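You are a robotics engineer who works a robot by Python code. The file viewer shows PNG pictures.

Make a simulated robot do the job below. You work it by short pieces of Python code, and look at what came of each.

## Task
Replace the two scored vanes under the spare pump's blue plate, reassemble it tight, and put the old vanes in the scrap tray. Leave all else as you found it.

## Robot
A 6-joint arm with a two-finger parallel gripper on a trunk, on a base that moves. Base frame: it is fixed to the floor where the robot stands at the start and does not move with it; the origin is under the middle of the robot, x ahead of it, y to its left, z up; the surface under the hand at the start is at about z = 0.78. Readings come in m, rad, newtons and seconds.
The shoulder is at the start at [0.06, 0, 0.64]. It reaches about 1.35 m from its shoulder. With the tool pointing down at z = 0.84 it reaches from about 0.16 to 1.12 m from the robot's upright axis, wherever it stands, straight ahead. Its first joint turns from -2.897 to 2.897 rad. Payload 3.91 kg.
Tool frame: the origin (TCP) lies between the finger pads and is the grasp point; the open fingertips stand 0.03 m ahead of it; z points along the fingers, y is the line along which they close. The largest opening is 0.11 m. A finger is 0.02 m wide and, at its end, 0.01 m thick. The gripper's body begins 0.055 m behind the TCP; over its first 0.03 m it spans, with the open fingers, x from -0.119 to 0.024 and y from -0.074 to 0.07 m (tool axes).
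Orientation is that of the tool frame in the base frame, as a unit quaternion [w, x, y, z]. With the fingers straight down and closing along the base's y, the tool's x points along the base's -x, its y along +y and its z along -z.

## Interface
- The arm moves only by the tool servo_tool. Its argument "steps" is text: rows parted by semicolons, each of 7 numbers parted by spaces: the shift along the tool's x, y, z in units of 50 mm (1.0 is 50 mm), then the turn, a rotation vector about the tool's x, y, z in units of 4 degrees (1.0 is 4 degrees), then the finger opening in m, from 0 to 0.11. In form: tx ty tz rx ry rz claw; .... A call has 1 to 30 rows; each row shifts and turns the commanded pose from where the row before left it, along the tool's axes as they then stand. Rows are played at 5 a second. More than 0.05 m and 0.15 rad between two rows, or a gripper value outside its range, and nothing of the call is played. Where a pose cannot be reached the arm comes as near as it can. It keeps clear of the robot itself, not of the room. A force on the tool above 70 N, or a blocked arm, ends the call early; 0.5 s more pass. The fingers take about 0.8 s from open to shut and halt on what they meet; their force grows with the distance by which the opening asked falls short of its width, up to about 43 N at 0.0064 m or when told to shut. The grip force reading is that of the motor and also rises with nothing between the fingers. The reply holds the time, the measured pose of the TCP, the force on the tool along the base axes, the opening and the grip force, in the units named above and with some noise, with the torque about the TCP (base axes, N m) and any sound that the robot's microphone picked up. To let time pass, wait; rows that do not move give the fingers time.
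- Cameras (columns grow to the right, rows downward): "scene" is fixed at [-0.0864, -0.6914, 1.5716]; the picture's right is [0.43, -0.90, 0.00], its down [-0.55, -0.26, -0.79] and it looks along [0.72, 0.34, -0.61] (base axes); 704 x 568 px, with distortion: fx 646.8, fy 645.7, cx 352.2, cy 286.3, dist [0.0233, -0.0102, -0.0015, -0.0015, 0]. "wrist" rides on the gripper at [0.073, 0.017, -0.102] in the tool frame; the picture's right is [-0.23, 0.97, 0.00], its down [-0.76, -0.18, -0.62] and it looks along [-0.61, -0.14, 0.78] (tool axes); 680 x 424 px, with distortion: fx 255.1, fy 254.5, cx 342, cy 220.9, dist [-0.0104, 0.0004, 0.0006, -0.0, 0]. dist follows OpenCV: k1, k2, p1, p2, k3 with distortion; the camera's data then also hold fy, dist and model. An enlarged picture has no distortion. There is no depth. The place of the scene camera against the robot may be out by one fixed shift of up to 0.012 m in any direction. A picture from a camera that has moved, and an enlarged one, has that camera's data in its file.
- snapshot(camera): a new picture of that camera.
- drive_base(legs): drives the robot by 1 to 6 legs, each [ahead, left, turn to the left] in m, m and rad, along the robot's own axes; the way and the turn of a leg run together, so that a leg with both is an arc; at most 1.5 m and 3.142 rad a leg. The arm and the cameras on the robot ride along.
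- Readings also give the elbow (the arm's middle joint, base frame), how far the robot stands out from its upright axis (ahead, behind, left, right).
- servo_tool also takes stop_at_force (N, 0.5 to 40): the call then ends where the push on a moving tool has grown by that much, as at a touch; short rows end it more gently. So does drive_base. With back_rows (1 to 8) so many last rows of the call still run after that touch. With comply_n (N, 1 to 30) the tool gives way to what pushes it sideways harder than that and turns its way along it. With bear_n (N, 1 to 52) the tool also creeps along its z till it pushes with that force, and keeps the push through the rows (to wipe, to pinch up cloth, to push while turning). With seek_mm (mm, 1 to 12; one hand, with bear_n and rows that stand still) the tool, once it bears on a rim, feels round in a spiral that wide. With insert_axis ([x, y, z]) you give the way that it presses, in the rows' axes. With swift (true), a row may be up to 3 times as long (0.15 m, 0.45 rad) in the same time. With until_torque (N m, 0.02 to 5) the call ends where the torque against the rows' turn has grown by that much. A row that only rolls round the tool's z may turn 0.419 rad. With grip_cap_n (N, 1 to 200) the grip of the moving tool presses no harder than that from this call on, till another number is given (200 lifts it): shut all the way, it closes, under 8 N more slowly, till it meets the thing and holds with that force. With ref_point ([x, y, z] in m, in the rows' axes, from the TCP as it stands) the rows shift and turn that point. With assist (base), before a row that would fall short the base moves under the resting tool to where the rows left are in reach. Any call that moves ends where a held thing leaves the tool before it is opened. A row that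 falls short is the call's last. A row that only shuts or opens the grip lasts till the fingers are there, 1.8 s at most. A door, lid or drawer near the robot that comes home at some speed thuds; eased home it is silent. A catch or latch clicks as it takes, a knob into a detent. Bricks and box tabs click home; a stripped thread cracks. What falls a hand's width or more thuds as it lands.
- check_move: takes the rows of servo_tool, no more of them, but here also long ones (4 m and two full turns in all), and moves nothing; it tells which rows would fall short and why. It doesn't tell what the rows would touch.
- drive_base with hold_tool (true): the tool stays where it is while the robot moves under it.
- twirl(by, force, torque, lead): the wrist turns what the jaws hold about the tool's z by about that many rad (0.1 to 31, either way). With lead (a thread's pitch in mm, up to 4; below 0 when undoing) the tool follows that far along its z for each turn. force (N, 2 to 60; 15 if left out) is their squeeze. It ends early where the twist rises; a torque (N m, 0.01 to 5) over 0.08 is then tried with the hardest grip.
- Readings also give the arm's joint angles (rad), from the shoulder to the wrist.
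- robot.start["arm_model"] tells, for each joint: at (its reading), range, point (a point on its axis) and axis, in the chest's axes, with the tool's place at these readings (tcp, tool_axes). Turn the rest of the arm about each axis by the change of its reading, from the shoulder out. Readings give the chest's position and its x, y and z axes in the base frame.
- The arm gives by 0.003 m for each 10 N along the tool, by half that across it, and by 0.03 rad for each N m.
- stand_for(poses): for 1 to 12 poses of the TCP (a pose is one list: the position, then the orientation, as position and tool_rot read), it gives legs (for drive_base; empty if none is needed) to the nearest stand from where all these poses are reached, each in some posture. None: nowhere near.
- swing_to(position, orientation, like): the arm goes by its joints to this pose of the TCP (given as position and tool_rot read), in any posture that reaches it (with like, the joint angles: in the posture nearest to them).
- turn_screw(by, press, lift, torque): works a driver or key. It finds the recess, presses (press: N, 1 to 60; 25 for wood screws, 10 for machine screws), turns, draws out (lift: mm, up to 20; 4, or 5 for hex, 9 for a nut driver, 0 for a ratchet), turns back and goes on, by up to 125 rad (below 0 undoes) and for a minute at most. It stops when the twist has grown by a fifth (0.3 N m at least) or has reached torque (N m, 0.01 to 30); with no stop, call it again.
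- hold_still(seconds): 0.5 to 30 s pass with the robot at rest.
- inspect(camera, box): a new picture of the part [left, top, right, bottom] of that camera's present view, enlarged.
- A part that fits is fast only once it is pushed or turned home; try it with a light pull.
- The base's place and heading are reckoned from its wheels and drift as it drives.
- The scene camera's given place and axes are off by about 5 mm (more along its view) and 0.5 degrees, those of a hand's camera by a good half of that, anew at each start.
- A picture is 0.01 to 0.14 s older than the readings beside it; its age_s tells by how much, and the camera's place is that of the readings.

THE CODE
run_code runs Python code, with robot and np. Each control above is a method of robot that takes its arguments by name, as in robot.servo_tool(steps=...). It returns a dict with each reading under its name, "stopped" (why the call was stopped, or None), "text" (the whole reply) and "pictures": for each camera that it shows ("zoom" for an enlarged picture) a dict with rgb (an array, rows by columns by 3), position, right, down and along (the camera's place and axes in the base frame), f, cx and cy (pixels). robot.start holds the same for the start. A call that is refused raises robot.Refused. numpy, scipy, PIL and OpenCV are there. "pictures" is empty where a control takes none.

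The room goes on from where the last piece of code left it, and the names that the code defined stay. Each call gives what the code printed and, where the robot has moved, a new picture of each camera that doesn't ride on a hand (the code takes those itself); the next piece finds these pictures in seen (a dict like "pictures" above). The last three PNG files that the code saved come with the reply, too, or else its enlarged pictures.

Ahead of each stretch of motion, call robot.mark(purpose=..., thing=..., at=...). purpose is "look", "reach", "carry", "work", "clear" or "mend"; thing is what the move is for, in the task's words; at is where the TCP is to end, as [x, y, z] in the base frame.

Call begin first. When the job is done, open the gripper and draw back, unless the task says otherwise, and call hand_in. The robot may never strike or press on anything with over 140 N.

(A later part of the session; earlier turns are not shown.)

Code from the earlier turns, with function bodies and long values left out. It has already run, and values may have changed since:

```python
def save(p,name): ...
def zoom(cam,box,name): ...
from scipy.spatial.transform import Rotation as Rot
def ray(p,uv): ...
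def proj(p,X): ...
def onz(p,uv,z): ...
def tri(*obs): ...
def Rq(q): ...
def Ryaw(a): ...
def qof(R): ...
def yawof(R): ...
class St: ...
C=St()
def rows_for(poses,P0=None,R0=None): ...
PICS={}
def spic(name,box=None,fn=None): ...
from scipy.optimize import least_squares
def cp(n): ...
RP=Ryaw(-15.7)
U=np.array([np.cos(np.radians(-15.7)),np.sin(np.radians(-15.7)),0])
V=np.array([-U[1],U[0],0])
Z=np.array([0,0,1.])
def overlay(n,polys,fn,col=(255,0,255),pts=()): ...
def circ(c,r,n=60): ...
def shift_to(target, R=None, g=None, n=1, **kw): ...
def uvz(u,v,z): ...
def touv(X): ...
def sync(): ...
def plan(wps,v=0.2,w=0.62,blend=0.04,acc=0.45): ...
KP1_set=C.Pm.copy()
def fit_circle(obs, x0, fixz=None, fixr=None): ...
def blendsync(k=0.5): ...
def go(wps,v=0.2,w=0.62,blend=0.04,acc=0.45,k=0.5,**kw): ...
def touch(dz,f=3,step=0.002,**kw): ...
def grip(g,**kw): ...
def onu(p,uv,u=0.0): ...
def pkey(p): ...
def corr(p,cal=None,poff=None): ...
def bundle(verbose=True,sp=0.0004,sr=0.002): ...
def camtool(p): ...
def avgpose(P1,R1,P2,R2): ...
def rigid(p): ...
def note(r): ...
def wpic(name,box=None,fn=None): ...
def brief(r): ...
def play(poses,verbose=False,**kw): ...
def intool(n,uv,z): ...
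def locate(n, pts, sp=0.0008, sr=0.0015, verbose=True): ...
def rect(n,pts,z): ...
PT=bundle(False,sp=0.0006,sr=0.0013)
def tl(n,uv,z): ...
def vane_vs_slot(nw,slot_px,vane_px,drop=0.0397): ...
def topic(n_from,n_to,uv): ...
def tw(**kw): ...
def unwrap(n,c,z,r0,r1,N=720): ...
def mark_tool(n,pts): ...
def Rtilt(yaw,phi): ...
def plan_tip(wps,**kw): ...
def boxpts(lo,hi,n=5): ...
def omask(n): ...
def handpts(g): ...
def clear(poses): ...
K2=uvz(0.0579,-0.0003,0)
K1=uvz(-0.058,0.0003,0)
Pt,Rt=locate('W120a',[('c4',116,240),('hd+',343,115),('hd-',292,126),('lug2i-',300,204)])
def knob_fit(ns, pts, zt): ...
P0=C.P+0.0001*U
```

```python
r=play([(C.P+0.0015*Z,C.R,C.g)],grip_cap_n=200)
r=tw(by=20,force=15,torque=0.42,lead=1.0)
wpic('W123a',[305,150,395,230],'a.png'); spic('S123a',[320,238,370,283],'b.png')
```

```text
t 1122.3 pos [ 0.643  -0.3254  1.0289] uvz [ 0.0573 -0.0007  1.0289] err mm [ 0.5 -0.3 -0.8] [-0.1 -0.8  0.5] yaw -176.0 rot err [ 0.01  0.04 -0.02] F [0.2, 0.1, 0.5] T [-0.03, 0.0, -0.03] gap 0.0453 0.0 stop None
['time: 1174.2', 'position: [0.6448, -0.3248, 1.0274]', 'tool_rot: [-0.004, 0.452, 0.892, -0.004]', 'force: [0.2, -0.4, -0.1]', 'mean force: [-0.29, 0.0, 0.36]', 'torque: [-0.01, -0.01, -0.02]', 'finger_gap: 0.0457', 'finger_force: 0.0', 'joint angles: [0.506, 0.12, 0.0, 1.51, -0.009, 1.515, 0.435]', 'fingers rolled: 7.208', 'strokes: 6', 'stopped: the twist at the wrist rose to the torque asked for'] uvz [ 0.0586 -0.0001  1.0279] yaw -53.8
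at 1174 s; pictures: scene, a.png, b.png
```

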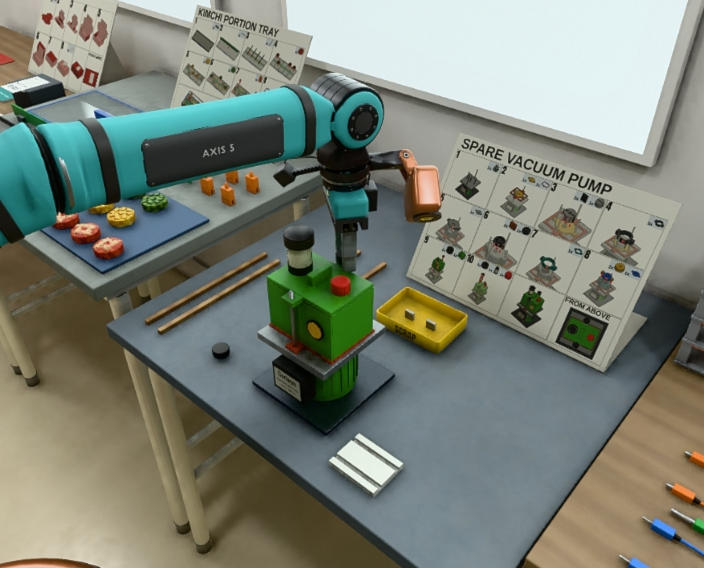

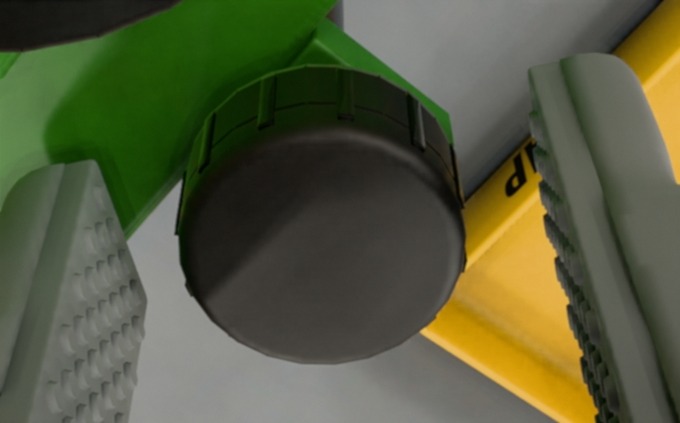

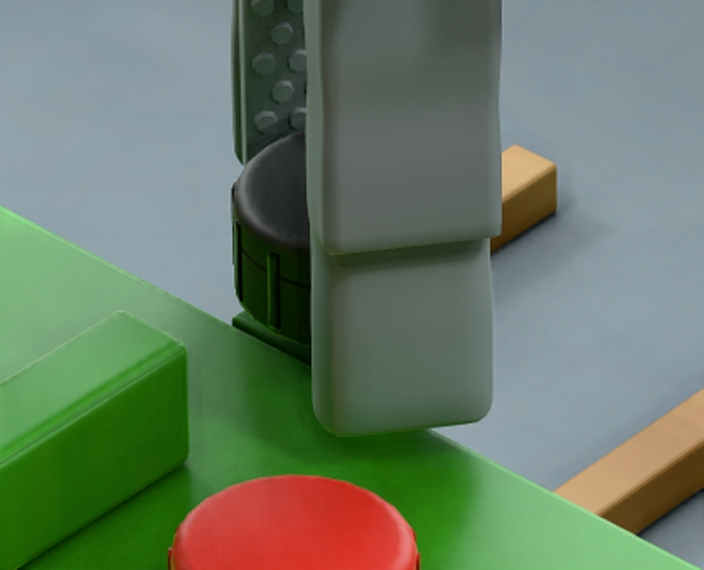

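```python
print(touv(C.P), C.g, KP1_set, touv(KP1_set), K1, touv(K1))
```

```text
[ 0.0586 -0.0001  1.0279] 0.0457 [ 0.5696 -0.1149  0.8164] [-0.0703  0.1821  0.8164] [ 0.5322 -0.2932  0.    ] [-0.058   0.0003  0.    ]
at 1174 s; pictures: none, as the robot has not moved
```

```python
robot.mark(purpose='work',thing='far case knob',at=list(map(float,C.P)))
grip(0.0,grip_cap_n=200)
y0=yawof(C.Rm); t0=np.array(C.last['torque'])
ps=[(C.P,C.R@Rot.from_rotvec([0,0,np.radians(1.5*(i+1))]).as_matrix(),0.0) for i in range(14)]
r=play(ps,until_torque=0.45)
print(r['text']); print('turned',y0-yawof(C.Rm), t0)
```

```text
t 1175.2 pos [ 0.6441 -0.3255  1.0283] uvz [ 0.0584 -0.0005  1.0283] err mm [ 0.1  0.1 -0.1] [-0.7 -0.7  0.9] yaw -53.8 rot err [ 0.04  0.07 -0.  ] F [0.1, -2.0, 0.9] T [-0.01, 0.01, 0.05] gap 0.0285 42.9 stop None
['mean force: [-0.07, -1.03, 0.47]']
t 1179.4 pos [ 0.6447 -0.3257  1.0285] uvz [ 0.059  -0.0005  1.0285] err mm [ 0.1 -0.1 -0.2] [ 0.4 -0.9  1.4] yaw -67.7 rot err [0.27 0.23 7.08] F [-3.9, -0.1, 0.5] T [-0.07, -0.04, -0.37] gap 0.0284 41.9 stop stopped in row 11: the torque grew by the amount asked; the commanded pose is now the measured one
time: 1179.4
position: [0.6445, -0.3253, 1.0277]
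tool_rot: [-0.006, 0.557, 0.83, -0.004]
force: [-3.9, -0.1, 0.5]
torque: [-0.07, -0.04, -0.37]
finger_gap: 0.0284
finger_force: 41.9
joint angles: [0.506, 0.122, 0.0, 1.508, -0.009, 1.52, 0.675]
elbow: [0.1615, -0.0556, 1.2197]
joints allow a turn about the tool's z of: [2.269, -3.665]
robot x, y, heading: [-0.0008, 0.0006, -0.002]
stands out: [0.707, 0.305, 0.305, 0.471]
chest position: [0.0617, -0.001, 0.6394]
chest axes: [[1.0, 0.0, -0.0029], [0.0, 1.0, 0.0013], [0.0029, -0.0013, 1.0]]
stopped in row 11: the torque grew by the amount asked; the commanded pose is now the measured one
turned 13.913602084436036 [-0.01  0.01  0.05]
at 1179 s; pictures: scene, 637_zoom.png, 639_zoom.png
```

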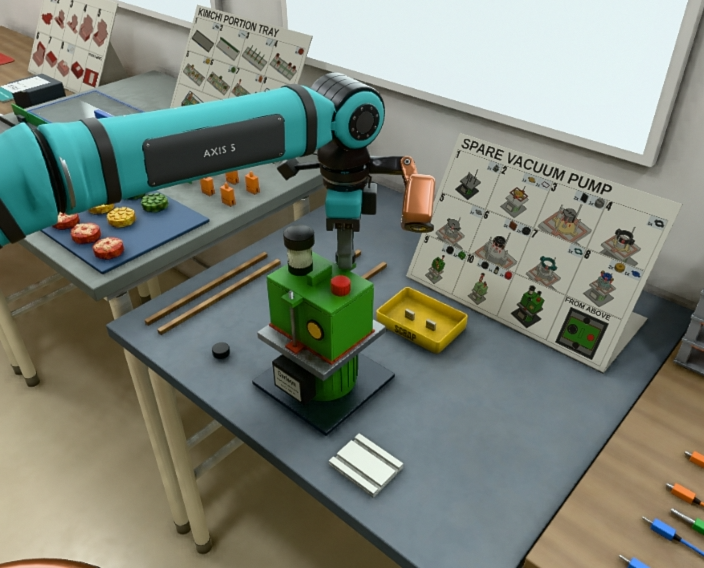

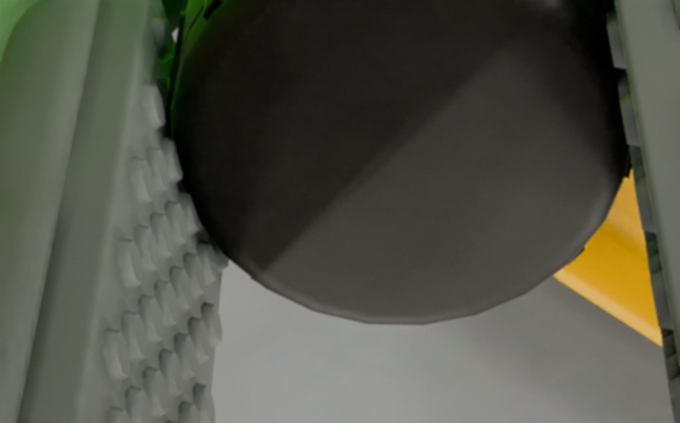

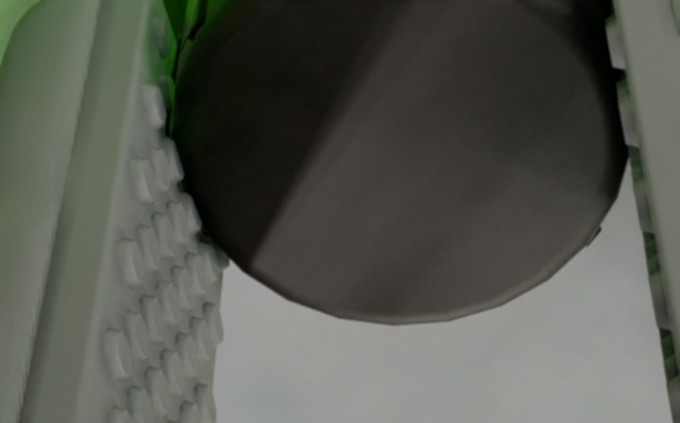

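```python
sync()
g0=C.g; C.g=0.044
Rm_=Ryaw(-45)
wps=[(uvz(0.060,0.0,1.075),C.R,0.044),(uvz(0.064,0.09,1.085),Ryaw(-50),0.044),(uvz(0.02,0.175,1.05),Ryaw(-30),0.044),(uvz(-0.0700,0.1815,0.95),RP,0.044),(uvz(-0.0700,0.1815,0.862),RP,0.044)]
ps=plan(wps,v=0.2,blend=0.04)
print(len(ps)); print(clear(ps))
for p,R,g in ps: print(touv(p),round(yawof(R),1),g)
C.g=g0
p=PICS['W7a']; print(touv(p['P']),p['gap'],yawof(p['R']))
save(PICS['W7a'],'a.png')
```

```text
15
[(('fing', 'filt'), np.float64(8.4)), (('fing', 'lugs'), np.float64(11.7)), (('fing', 'case'), np.float64(12.6)), (('fing', 's2'), np.float64(17.8)), (('fing', 'red'), np.float64(19.0))]
[ 0.0592 -0.0004  1.0363] -67.7 0.044
[0.0597 0.0007 1.0598] -67.7 0.044
[0.061  0.0224 1.0775] -63.3 0.044
[0.0624 0.0561 1.0811] -56.7 0.044
[0.0593 0.0883 1.0805] -50.0 0.044
[0.0494 0.118  1.0733] -43.4 0.044
[0.0348 0.1461 1.0618] -36.8 0.044
[0.018  0.1668 1.0464] -30.1 0.044
[-0.0064  0.1769  1.0207] -25.8 0.044
[-0.0314  0.1787  0.9929] -21.8 0.044
[-0.055   0.1804  0.9642] -17.8 0.044
[-0.0683  0.1814  0.9295] -15.7 0.044
[-0.07    0.1815  0.8934] -15.7 0.044
[-0.07    0.1815  0.8698] -15.7 0.044
[-0.07    0.1815  0.862 ] -15.7 0.044
[-0.0695  0.1809  0.8168] 0.0443 -15.849057307404282
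at 1179 s; pictures: a.png
```

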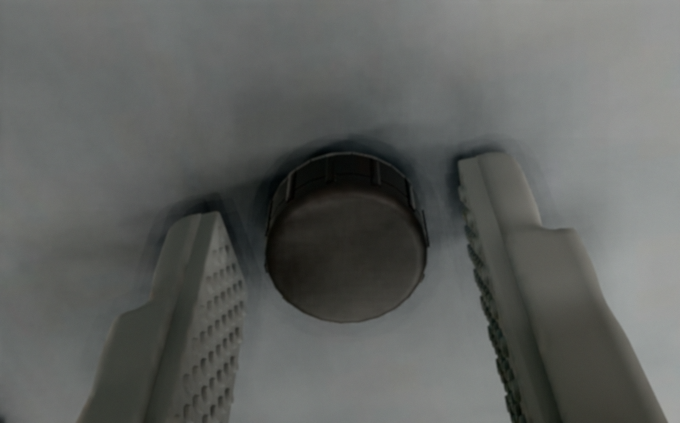

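```python
robot.mark(purpose='clear',thing='far case knob',at=list(map(float,uvz(0.062,0,1.075))))
grip(0.044)
wps=[(uvz(0.060,0.0,1.07),C.R,0.044),(uvz(0.072,0.09,1.09),Ryaw(-50),0.044),(uvz(0.02,0.178,1.05),Ryaw(-30),0.044),(uvz(-0.0698,0.1810,0.95),RP,0.044),(uvz(-0.0698,0.1810,0.850),RP,0.044)]
blendsync(0.5)
ps=plan(wps,v=0.2,blend=0.04); print(clear(ps))
robot.mark(purpose='reach',thing='near case knob',at=list(map(float,uvz(-0.0695,0.181,0.8155))))
play(ps)
p=wpic('W90',[260,110,430,250],'a.png')
for n in ['W7a','W90']:
    print(n,touv(PICS[n]['P']))
```

```text
t 1180.2 pos [ 0.6443 -0.3255  1.0283] uvz [ 0.0586 -0.0004  1.0283] err mm [ 0.   0.7 -1.1] [-0.7 -0.3  0.6] yaw -66.6 rot err [ 0.04 -0.01  1.14] F [0.3, -0.2, -0.2] T [-0.01, 0.0, 0.01] gap 0.0447 0.2 stop None
['mean force: [-0.72, 0.01, 0.56]']
[(('fing', 'filt'), np.float64(10.2)), (('fing', 'lugs'), np.float64(11.8)), (('fing', 'case'), np.float64(12.7)), (('fing', 's2'), np.float64(17.9)), (('fing', 'red'), np.float64(18.9))]
t 1184.2 pos [ 0.5681 -0.1167  0.8517] uvz [-0.0713  0.18    0.8517] err mm [-1.9 -0.5  1.3] [-1.5 -0.7  2.1] yaw -15.4 rot err [-0.08  0.08  0.3 ] F [-0.3, 0.1, -0.1] T [0.03, -0.03, 0.02] gap 0.0447 0.1 stop None
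W7a [-0.0695  0.1809  0.8168]
W90 [-0.0713  0.18    0.8517]
at 1184 s; pictures: scene, a.png
```

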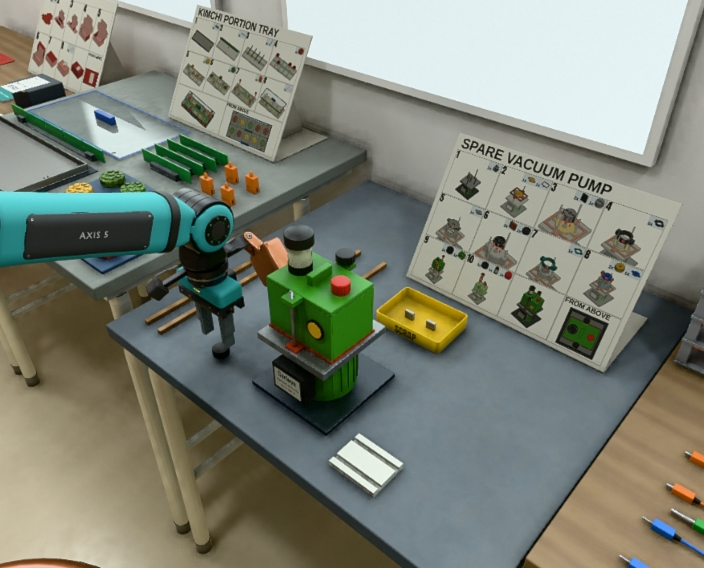

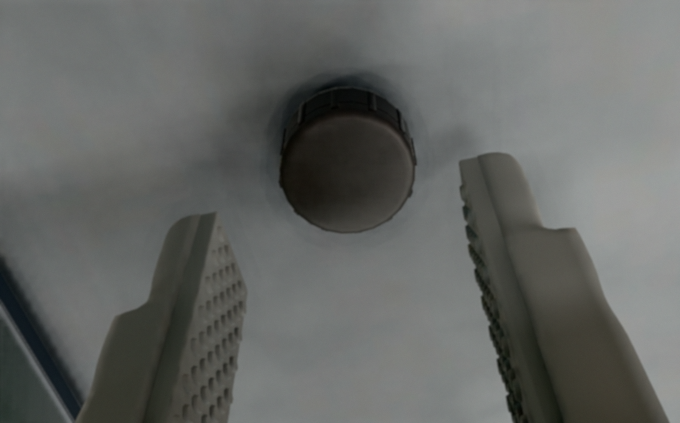

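```python
a=tl('W7a',(346,258),0.798); b=tl('W90',(347,172),0.798)
print(a,b)
```

```text
[ 0.0006 -0.0001  0.0188] [0.0002 0.0004 0.0537]
at 1184 s; pictures: none, as the robot has not moved
```

```python
blendsync(0.5)
tgt=uvz(-0.0702,0.1810,0.8152)
play(plan([(tgt,RP,0.044)],v=0.1,acc=0.3))
p=wpic('W91',[260,110,430,250],'a.png')
```

```text
t 1185.4 pos [ 0.5676 -0.1161  0.8143] uvz [-0.0719  0.1804  0.8143] err mm [-2.  -0.2 -0.9] [-1.6 -0.  -0.8] yaw -15.4 rot err [-0.13  0.08  0.31] F [-0.4, -0.4, 0.3] T [0.02, 0.0, 0.0] gap 0.0447 0.2 stop None
at 1185 s; pictures: scene, a.png
```

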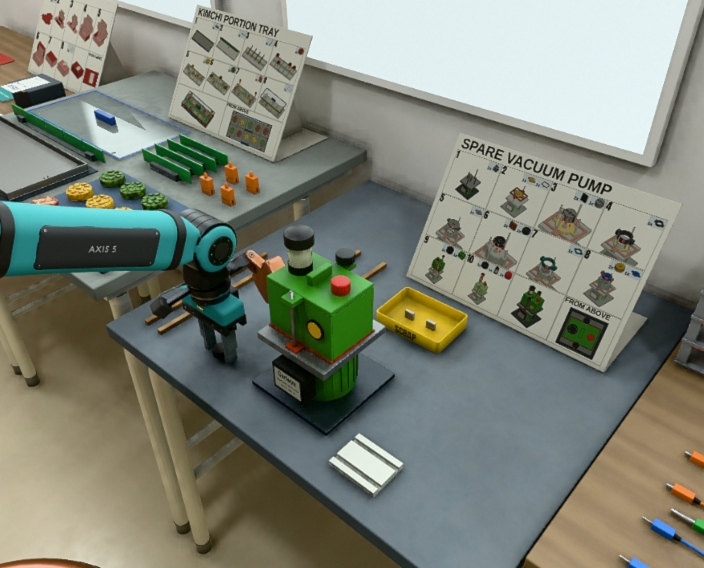

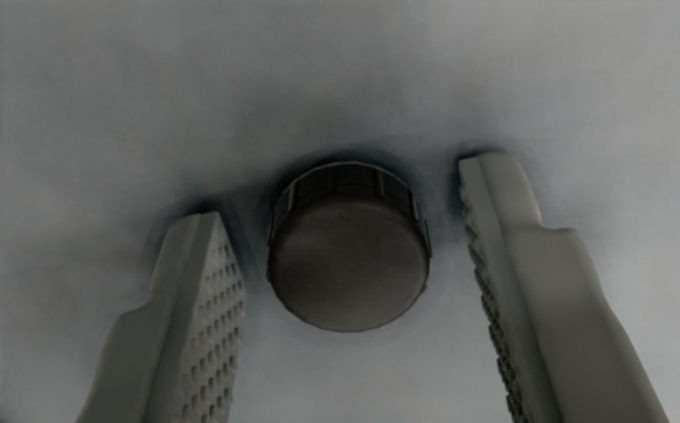

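```python
print(tl('W91',(349,266),0.798))
grip(0.0,grip_cap_n=30)
p=wpic('W92',[260,110,430,250],'a.png')
print(tl('W92',(346,266),0.798))
wps=[(uvz(-0.0702,0.181,0.90),RP,0.0),(uvz(-0.0702,0.180,1.02),RP,0.0),(uvz(-0.078,0.09,1.075),RP,0.0),(uvz(-0.060,0.0003,1.072),RP,0.0),(uvz(-0.058,0.0003,1.046),RP,0.0)]
ps=plan(wps,v=0.15,acc=0.25,blend=0.03); print(len(ps),clear(ps))
for p,R,g in ps: print(touv(p))
```

```text
[0.0004 0.0003 0.0163]
t 1186.8 pos [ 0.5672 -0.1161  0.8145] uvz [-0.0722  0.1802  0.8145] err mm [-2.4 -0.1 -1.4] [-1.9 -0.2 -0.1] yaw -15.4 rot err [ 0.21 -0.14  0.29] F [0.2, -0.4, 1.0] T [-0.01, 0.01, -0.01] gap 0.0289 26.1 stop None
['mean force: [0.11, -0.11, 0.01]']
[ 0.0005 -0.0002  0.0165]
17 [(('fing', 'table'), np.float64(10.1)), (('fing', 's1'), np.float64(12.5)), (('fing', 'lugs'), np.float64(21.0)), (('fing', 'case'), np.float64(22.0)), (('fing', 'filt'), np.float64(24.0))]
[-0.0702  0.181   0.8201]
[-0.0702  0.181   0.8349]
[-0.0702  0.181   0.8596]
[-0.0702  0.181   0.8894]
[-0.0702  0.1808  0.9192]
[-0.0702  0.1806  0.949 ]
[-0.0702  0.1803  0.9788]
[-0.0704  0.1773  1.0083]
[-0.0719  0.16    1.0319]
[-0.0741  0.1348  1.0476]
[-0.0762  0.1093  1.0629]
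[-0.0753  0.0813  1.0726]
[-0.0704  0.052   1.0737]
[-0.0645  0.0228  1.0728]
[-0.0597  0.0014  1.0655]
[-0.0584  0.0003  1.0509]
[-0.058   0.0003  1.046 ]
at 1187 s; pictures: scene, a.png
```

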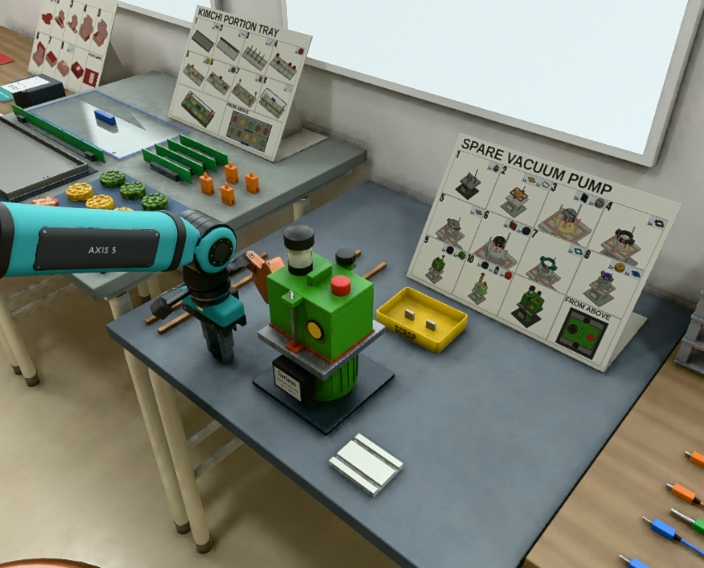

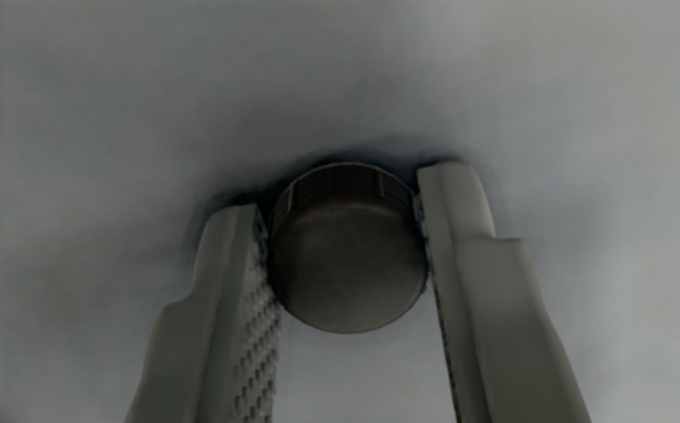

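```python
C.P=uvz(-0.0719,0.1803,0.8146); C.R=Ryaw(-15.45)
robot.mark(purpose='carry',thing='near case knob',at=list(map(float,uvz(-0.058,0.0003,1.031))))
wps=[(uvz(-0.0719,0.1803,0.90),C.R,0.0),(uvz(-0.0719,0.180,1.02),RP,0.0),(uvz(-0.078,0.09,1.075),RP,0.0),(uvz(-0.059,0.0008,1.072),RP,0.0),(uvz(-0.058,0.0008,1.046),RP,0.0)]
play(plan(wps,v=0.15,acc=0.25,blend=0.03))
p=wpic('W93',[260,110,430,250],'a.png')
p=spic('S93',[270,265,320,315],'b.png')
p=wpic('W93f',None,'c.png')
```

```text
t 1191.5 pos [ 0.5333 -0.2927  1.0461] uvz [-0.0572  0.001   1.0461] err mm [ 0.9 -0.2 -0.2] [0.8 0.2 0.4] yaw -15.8 rot err [ 0.1   0.01 -0.12] F [0.0, 0.0, -0.4] T [0.0, 0.02, 0.01] gap 0.0289 25.9 stop None
at 1192 s; pictures: scene, a.png, b.png, c.png
```

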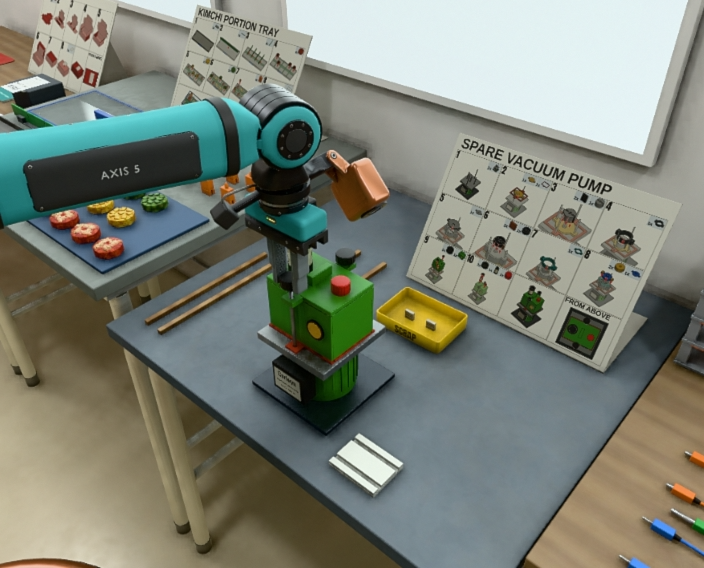

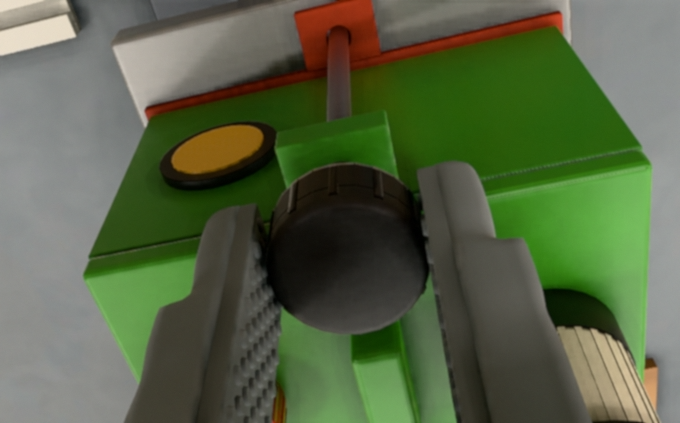

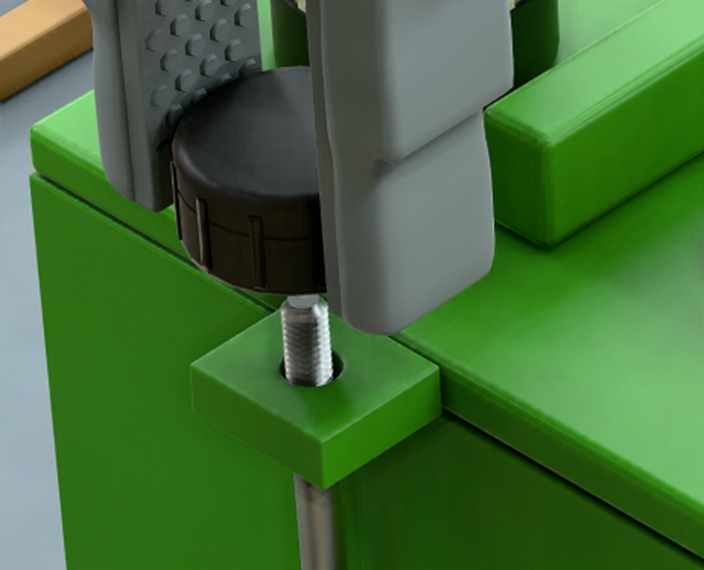

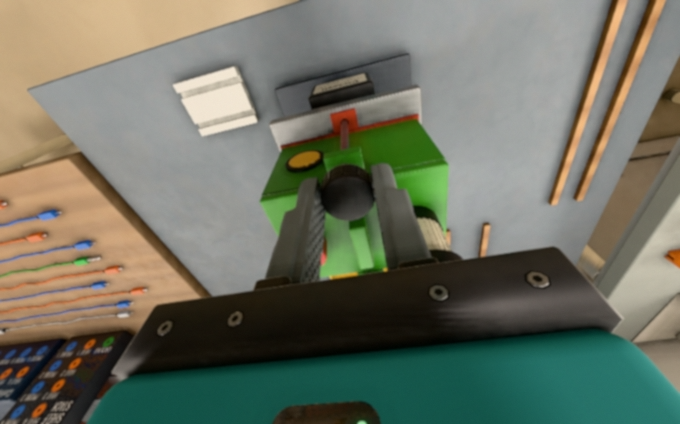

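```python
print('knob',tl('W93',(347,266),1.046-0.0165))
print({k:touv(v) for k,v in PT.items() if k in('stud1','tab-','lug1-','lug1+')})
print('stud foot',tl('W93',(338.5,36),0.8985))
p=cp('W93'); 
for z in [0.90,0.93,0.96,0.98]:
    X=C.Pm.copy(); X[2]=z; print(z,proj(p,X))
q=PICS['S93']
from PIL import Image,ImageDraw
im=Image.fromarray(q['rgb']); d=ImageDraw.Draw(im)
q=cp('S93')
def ring(c,r,col):
    pts=[tuple(np.ravel(proj(q,c+r*(np.cos(a)*U+np.sin(a)*V)))[:2]) for a in np.linspace(0,2*np.pi,60)]
    d.line(pts,fill=col,width=1)
for z,r,col in [(1.0058,0.003,'red'),(0.9937,0.003,'red'),(1.0295,0.0145,'yellow'),(1.0115,0.0145,'yellow')]:
    ring(uvz(-0.058,0.0003,z),r,col)
im=im.resize((1408,1136)); im.save('a.png')
save(PICS['S2b'],'b.png'); print(touv(PICS['S2b']['P']))
```

```text
knob [ 0.0003 -0.      0.0166]
{'tab-': array([-0.0683, -0.0115,  0.8999]), 'stud1': array([-0.058 ,  0.0004,  1.0056]), 'lug1-': array([-0.0677, -0.0115,  0.9938]), 'lug1+': array([-0.0676,  0.0121,  0.9935])}
stud foot [ 0.0002 -0.0012  0.1476]
0.9 [[341.6205  37.7503]]
0.93 [[342.4882  71.8273]]
0.96 [[343.5672 114.1973]]
0.98 [[344.4452 148.6782]]
[-0.0579  0.0007  1.0297]
at 1192 s; pictures: a.png, b.png
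```

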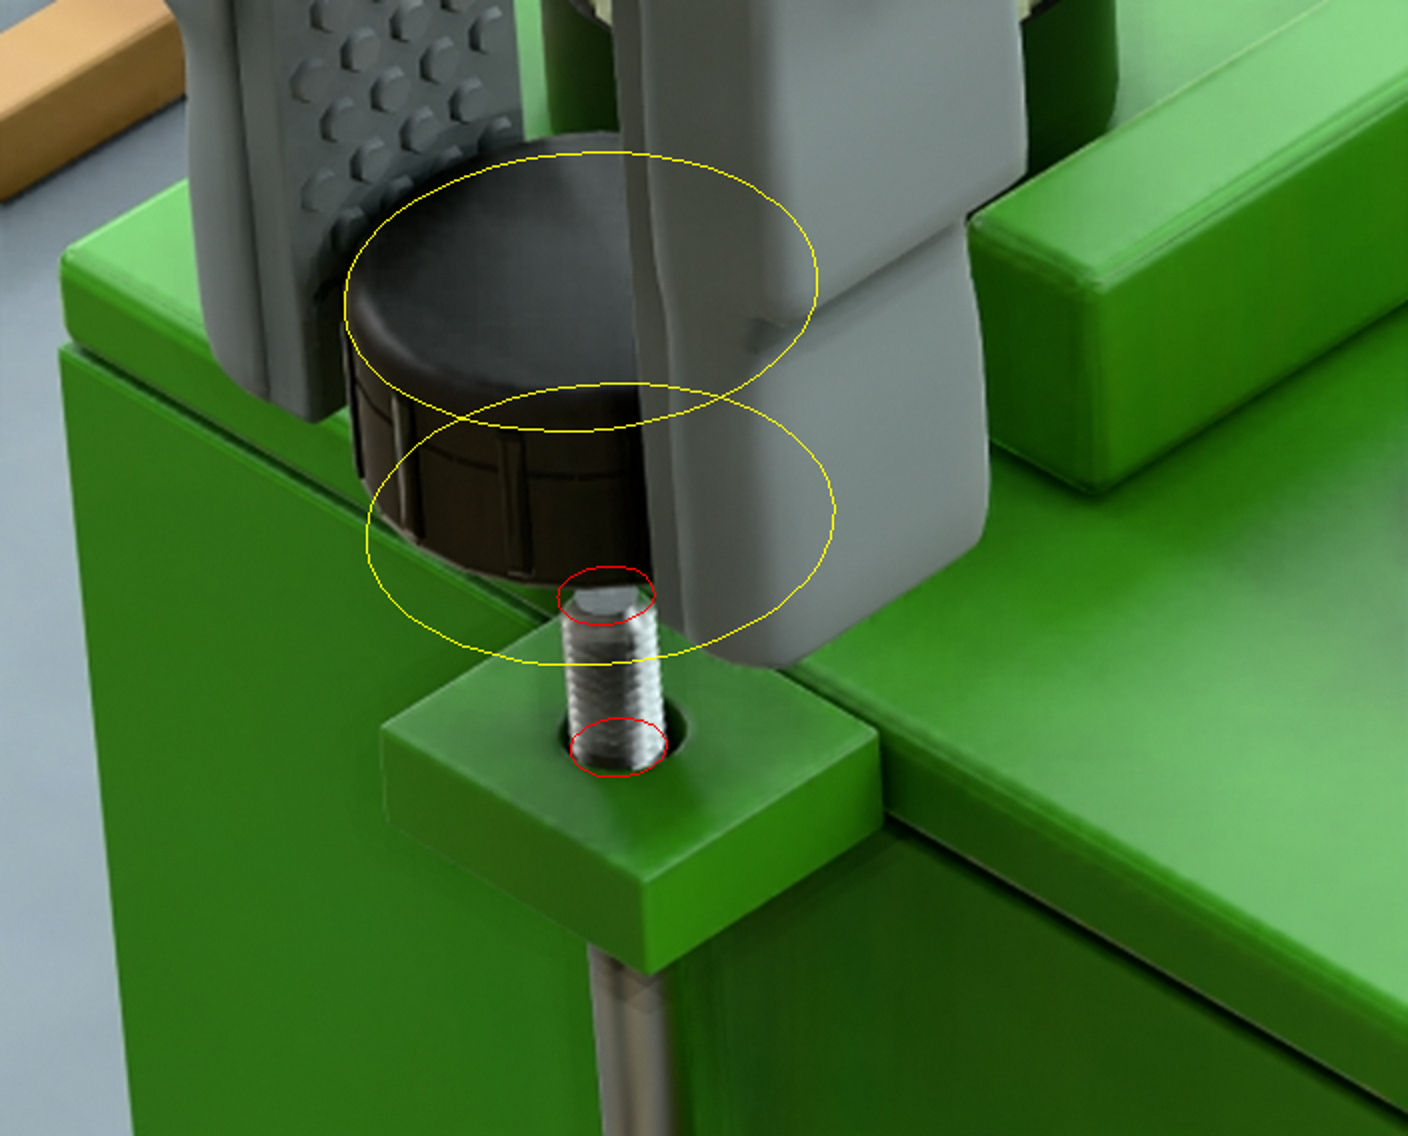

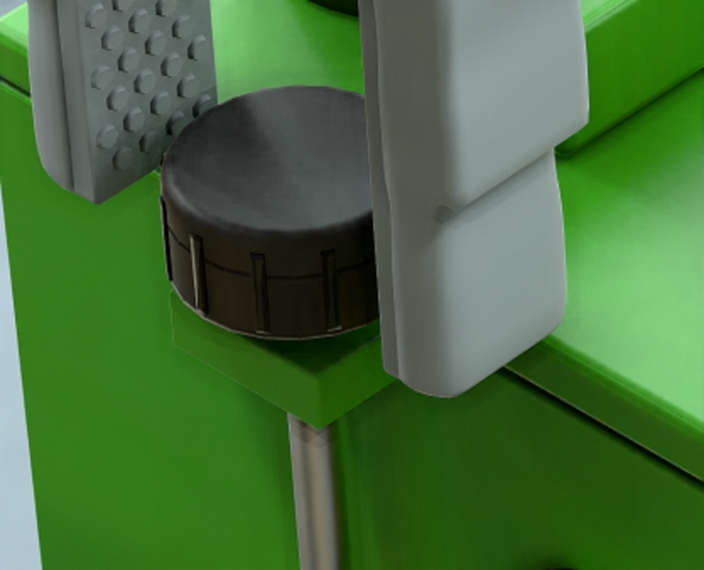

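```python
d=-0.0004*U-0.0007*V
P0=C.P.copy()
ps=[(P0+d*min(1,(i+1)/2)-Z*0.0014*(i+1),C.R,0.0) for i in range(13)]
r=play(ps,stop_at_force=5)
p=wpic('W94',[260,110,430,250],'a.png')
p=spic('S94',[270,275,320,320],'b.png')
```

```text
t 1194.3 pos [ 0.5316 -0.2937  1.0325] uvz [-0.0584 -0.0003  1.0325] err mm [-0.7 -0.1  4.9] [ 0.4 -0.7  4.5] yaw -15.8 rot err [ 0.03  0.12 -0.07] F [-3.5, -1.1, 1.0] T [0.0, 0.01, 0.03] gap 0.0289 25.7 stop stopped in row 12: the force on the tool changed by as much as was asked; the commanded pose now lies on the row's line, as far along as the tool got
at 1194 s; pictures: scene, a.png, b.png
```

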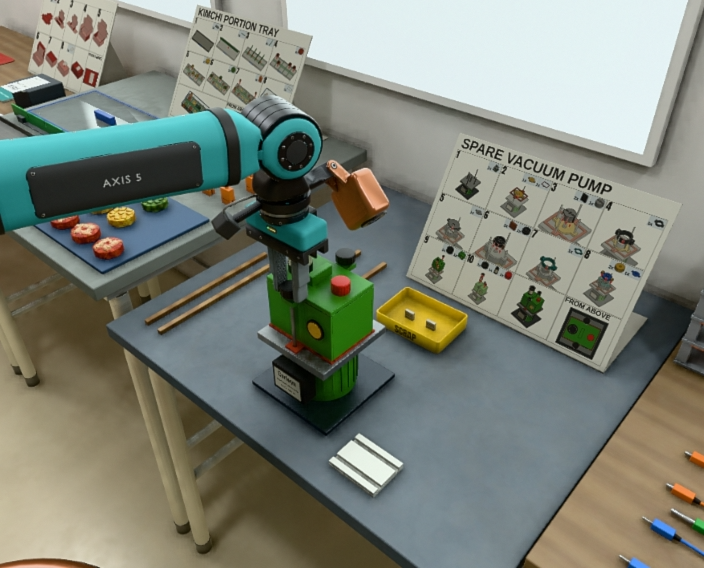

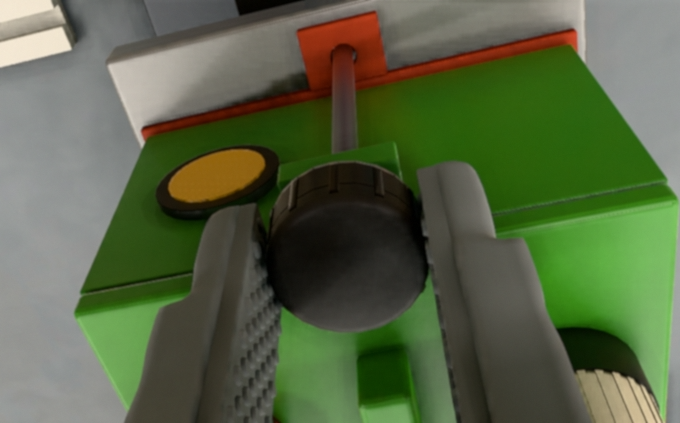

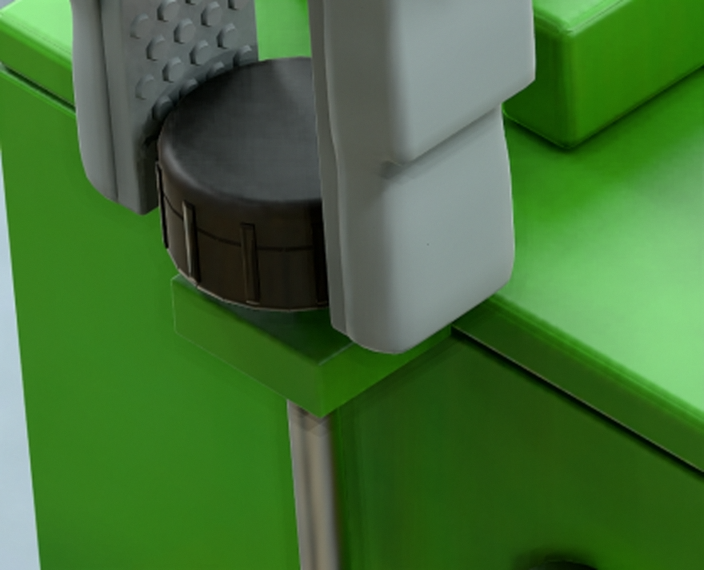

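```python
robot.mark(purpose='work',thing='near case knob',at=list(map(float,uvz(-0.058,0.0003,1.029))))
r=tw(by=31,force=15,torque=0.4,lead=1.0)
p=wpic('W95',[260,110,430,250],'a.png')
p=spic('S95',[270,275,320,320],'b.png')
```

```text
['time: 1255.7', 'position: [0.5324, -0.2928, 1.029]', 'tool_rot: [0.002, 0.999, 0.032, -0.004]', 'force: [0.5, 0.4, 1.1]', 'mean force: [0.33, 0.02, -0.15]', 'torque: [-0.01, 0.01, -0.02]', 'finger_gap: 0.0451', 'finger_force: 0.2', 'joint angles: [0.553, -0.07, 0.0, 1.721, -0.007, 1.492, 2.524]', 'fingers rolled: 18.5', 'strokes: 7'] uvz [-0.0584  0.0009  1.0296] yaw -176.3
at 1256 s; pictures: scene, a.png, b.png
```

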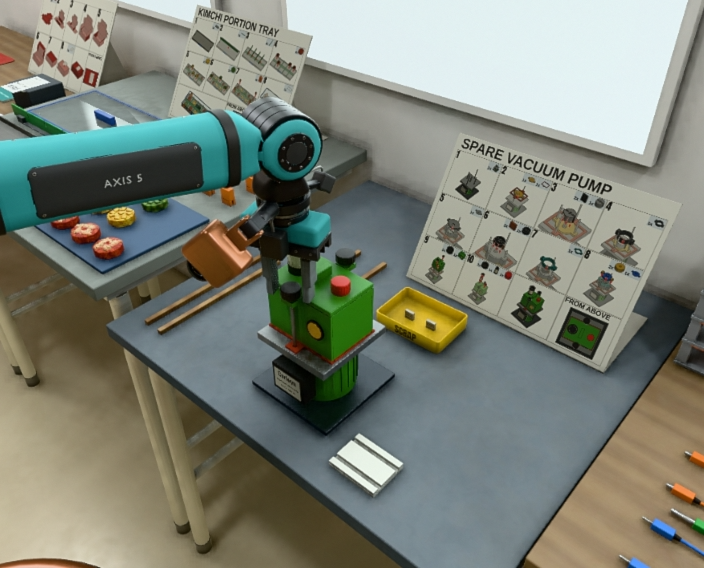

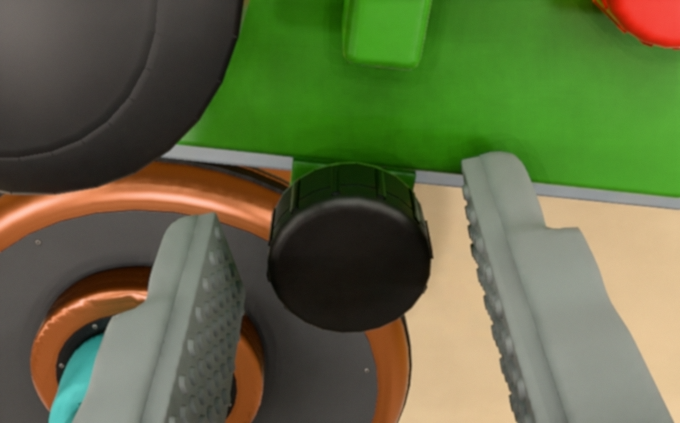

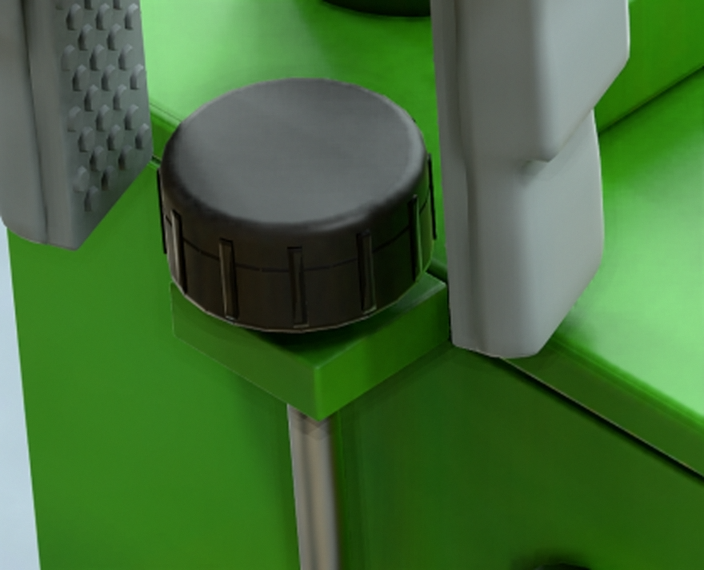

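```python
r=tw(by=20,force=15,torque=0.42,lead=1.0)
p=wpic('W96',[260,110,430,250],'a.png')
p=spic('S96',[270,275,320,320],'b.png')
```

```text
['time: 1301.2', 'position: [0.5336, -0.2945, 1.0282]', 'tool_rot: [0.002, 0.979, 0.203, -0.007]', 'force: [0.7, 0.1, 0.4]', 'mean force: [-0.54, 0.23, 0.29]', 'torque: [0.03, -0.01, -0.02]', 'finger_gap: 0.0456', 'finger_force: 0.1', 'joint angles: [0.55, -0.068, 0.0, 1.723, -0.012, 1.492, 2.183]', 'fingers rolled: 5.917', 'strokes: 6', 'stopped: the twist at the wrist rose to the torque asked for'] uvz [-0.0566  0.0001  1.0283] yaw -156.6
at 1301 s; pictures: scene, a.png, b.png
```

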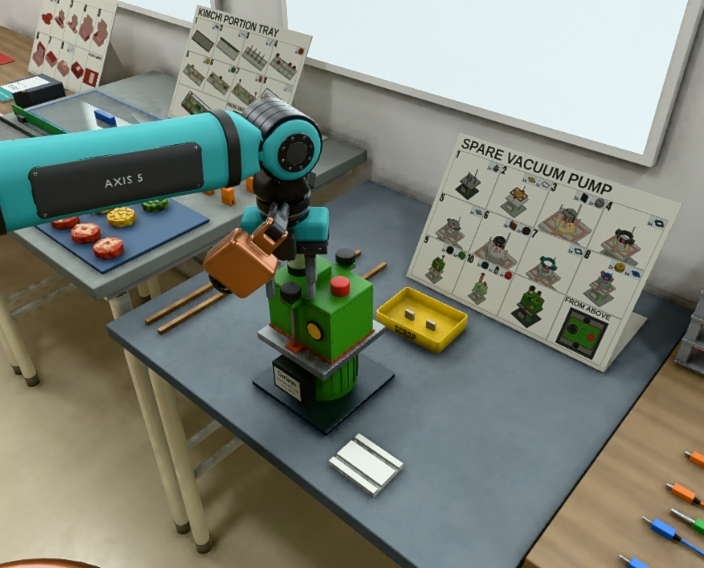

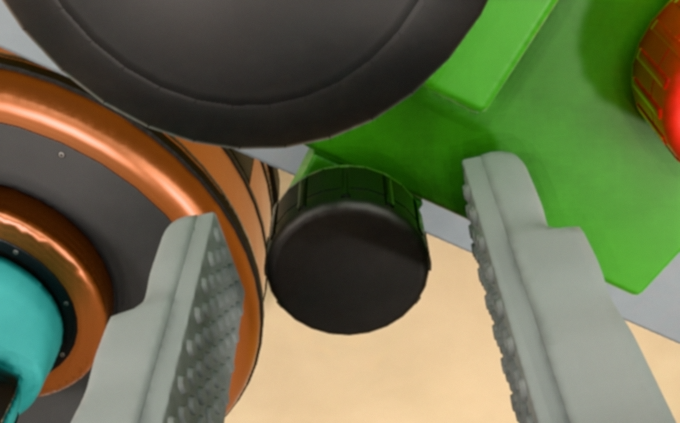

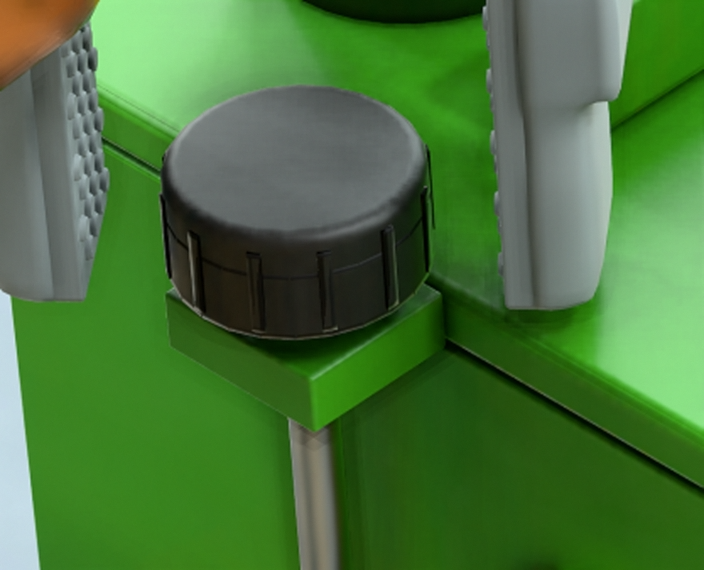

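```python
C.P=uvz(-0.0575,0.0002,1.0283)*0+C.P
grip(0.0,grip_cap_n=200)
y0=yawof(C.Rm); t0=np.array(C.last['torque'])
ps=[(C.P,C.R@Rot.from_rotvec([0,0,np.radians(1.5*(i+1))]).as_matrix(),0.0) for i in range(14)]
r=play(ps,until_torque=0.42)
print('turned',y0-yawof(C.Rm), t0, r['torque'])
p=spic('S97',[270,275,320,320],'b.png')
```

```text
t 1302.0 pos [ 0.5334 -0.2931  1.0287] uvz [-0.0569  0.0007  1.0287] err mm [-0.2 -0.5 -0. ] [0.1 1.8 0.7] yaw -156.7 rot err [-0.13 -0.18 -0.04] F [2.8, 0.1, 0.3] T [-0.12, -0.11, -0.03] gap 0.0283 42.9 stop None
['mean force: [0.91, 0.16, 0.07]']
t 1303.3 pos [ 0.533  -0.2937  1.0282] uvz [-0.0571  0.      1.0282] err mm [-0.3 -0.6 -0. ] [-0.7  0.8 -0.2] yaw -159.9 rot err [ 0.05  0.12 17.7 ] F [1.3, 0.9, 0.1] T [-0.08, 0.02, -0.11] gap 0.0285 42.9 stop stopped in row 5: the torque grew by the amount asked; the commanded pose is now the measured one
turned 3.2508370467666907 [-0.12 -0.11 -0.03] [-0.08, 0.02, -0.11]
at 1303 s; pictures: scene, b.png
```

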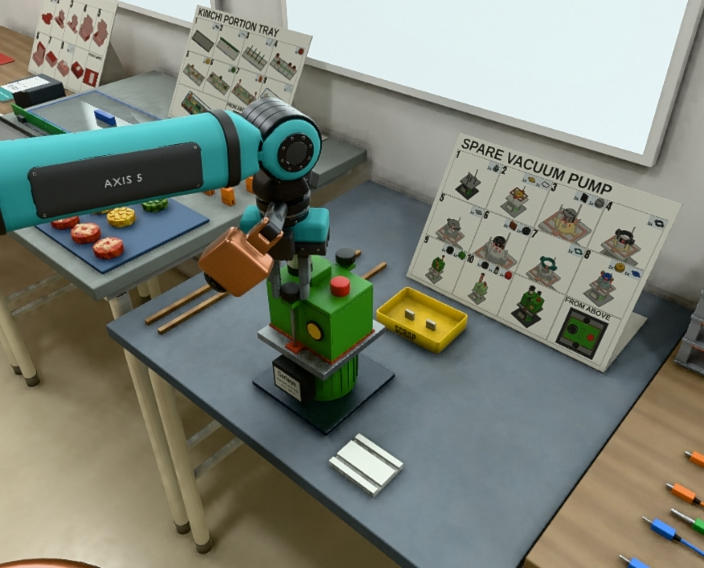

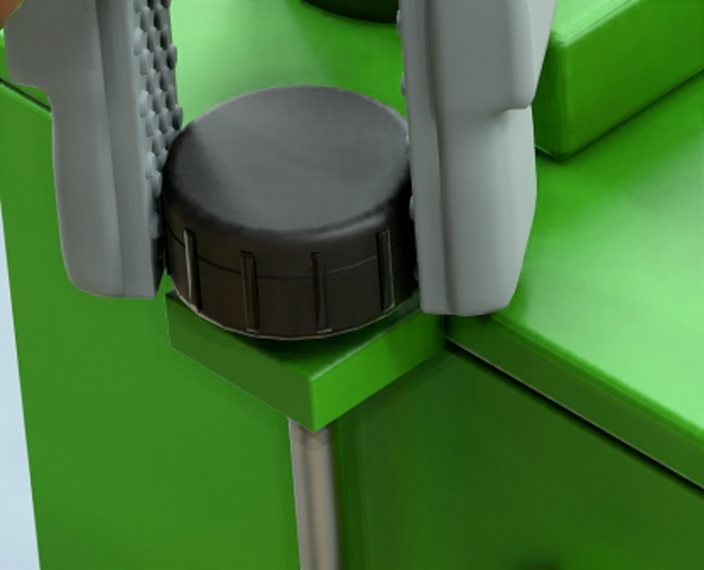

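```python
for n,p in PICS.items():
    if p.get('cam')=='scene' and n[:2] in('S0','S1','S2','S3','S4','S5','S6','S7','S8','S9') and len(n)<=4:
        c=np.ravel(proj(cp(n),uvz(0.058,0,1.008)))
        if 0<c[0]<704 and 0<c[1]<568: print(n,round(p['f']),np.round(c),np.round(touv(p['P']),3))
```

```text
S0a 3065 [472. 190.] [-0.078  0.307  1.188]
S0b 1692 [561. 193.] [-0.078  0.307  1.188]
S1a 3349 [612. 544.] [-0.056 -0.003  1.126]
S2a 4087 [638. 127.] [-0.058  0.001  1.03 ]
S2c 8167 [357. 216.] [-0.058  0.001  1.03 ]
S3a 4087 [638. 127.] [-0.059  0.     1.032]
S4a 4087 [638. 127.] [-0.058 -0.     1.039]
S8a 4091 [386. 380.] [ 0.055 -0.     1.059]
S10a 4091 [386. 380.] [ 0.058 -0.     1.031]
S11a 4091 [386. 380.] [ 0.057 -0.001  1.038]
S14a 3067 [472. 237.] [-0.001  0.001  1.076]
S14b 8167 [357. 216.] [-0.001  0.001  1.076]
S16a 3067 [472. 237.] [ 0.    -0.     1.026]
S17a 1752 [420. 230.] [-0.001  0.     1.153]
S18a 3065 [472.   0.] [0.111 0.191 0.905]
S20a 2830 [463. 175.] [-0.002  0.046  1.029]
S21a 4598 [639. 143.] [-0.     0.046  1.001]
S22a 4598 [639. 143.] [-0.     0.046  1.003]
S23a 4598 [639. 143.] [-0.     0.046  1.011]
S26a 4087 [449.  63.] [-0.    -0.046  0.998]
S27a 4087 [449.  63.] [-0.001 -0.047  1.013]
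S30a 4087 [480.  63.] [0.    0.002 1.   ]
S32a 4087 [480.  63.] [-0.    -0.     1.042]
S37a 4087 [480.   0.] [ 0.    -0.     0.974]
S38a 4087 [480.   0.] [ 0.001 -0.001  1.033]
S74a 4087 [480.   0.] [-0.     0.001  1.018]
S78a 4087 [480.  63.] [-0.001  0.001  1.024]
S79a 4087 [480.  63.] [-0.    -0.     0.997]
S80a 4087 [480.  63.] [-0.    -0.     0.997]
at 1303 s; pictures: none, as the robot has not moved
```

```python
def boxof(n):
    p=PICS[n]; s=robot.start['pictures']['scene']
    a=np.array(p['along']); x=a@np.array(s['right'])/(a@np.array(s['along']))*s['f']+s['cx']; y=a@np.array(s['down'])/(a@np.array(s['along']))*s['f']+s['cy']
    k=p['f']/s['f']; return x-p['cx']/k,y-p['cy']/k,x+(704-p['cx'])/k,y+(568-p['cy'])/k
print(boxof('S2c'),boxof('S96'),boxof('S0a'))
save(PICS['S2c'],'a.png')
b=[round(x) for x in boxof('S2c')]
cxm=(b[0]+b[2])/2
p=spic('S98',[int(cxm-25),b[1],int(cxm+25),b[1]+45],'b.png'); print(p['f'],p['cx'],p['cy'],PICS['S2c']['f'],PICS['S2c']['cx'],PICS['S2c']['cy'])
```

```text
(np.float64(317.12165595251855), np.float64(237.95175825609027), np.float64(372.87618025764897), np.float64(282.9355221840932)) (np.float64(267.2122659385343), np.float64(275.0517281591006), np.float64(322.86797699396425), np.float64(319.9557677606407)) (np.float64(245.83270559989836), np.float64(214.9807169887776), np.float64(394.37684339594455), np.float64(334.828828165133))
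8167.0 442.9 611.0 8167.0 442.9 611.0
at 1303 s; pictures: a.png, b.png
```

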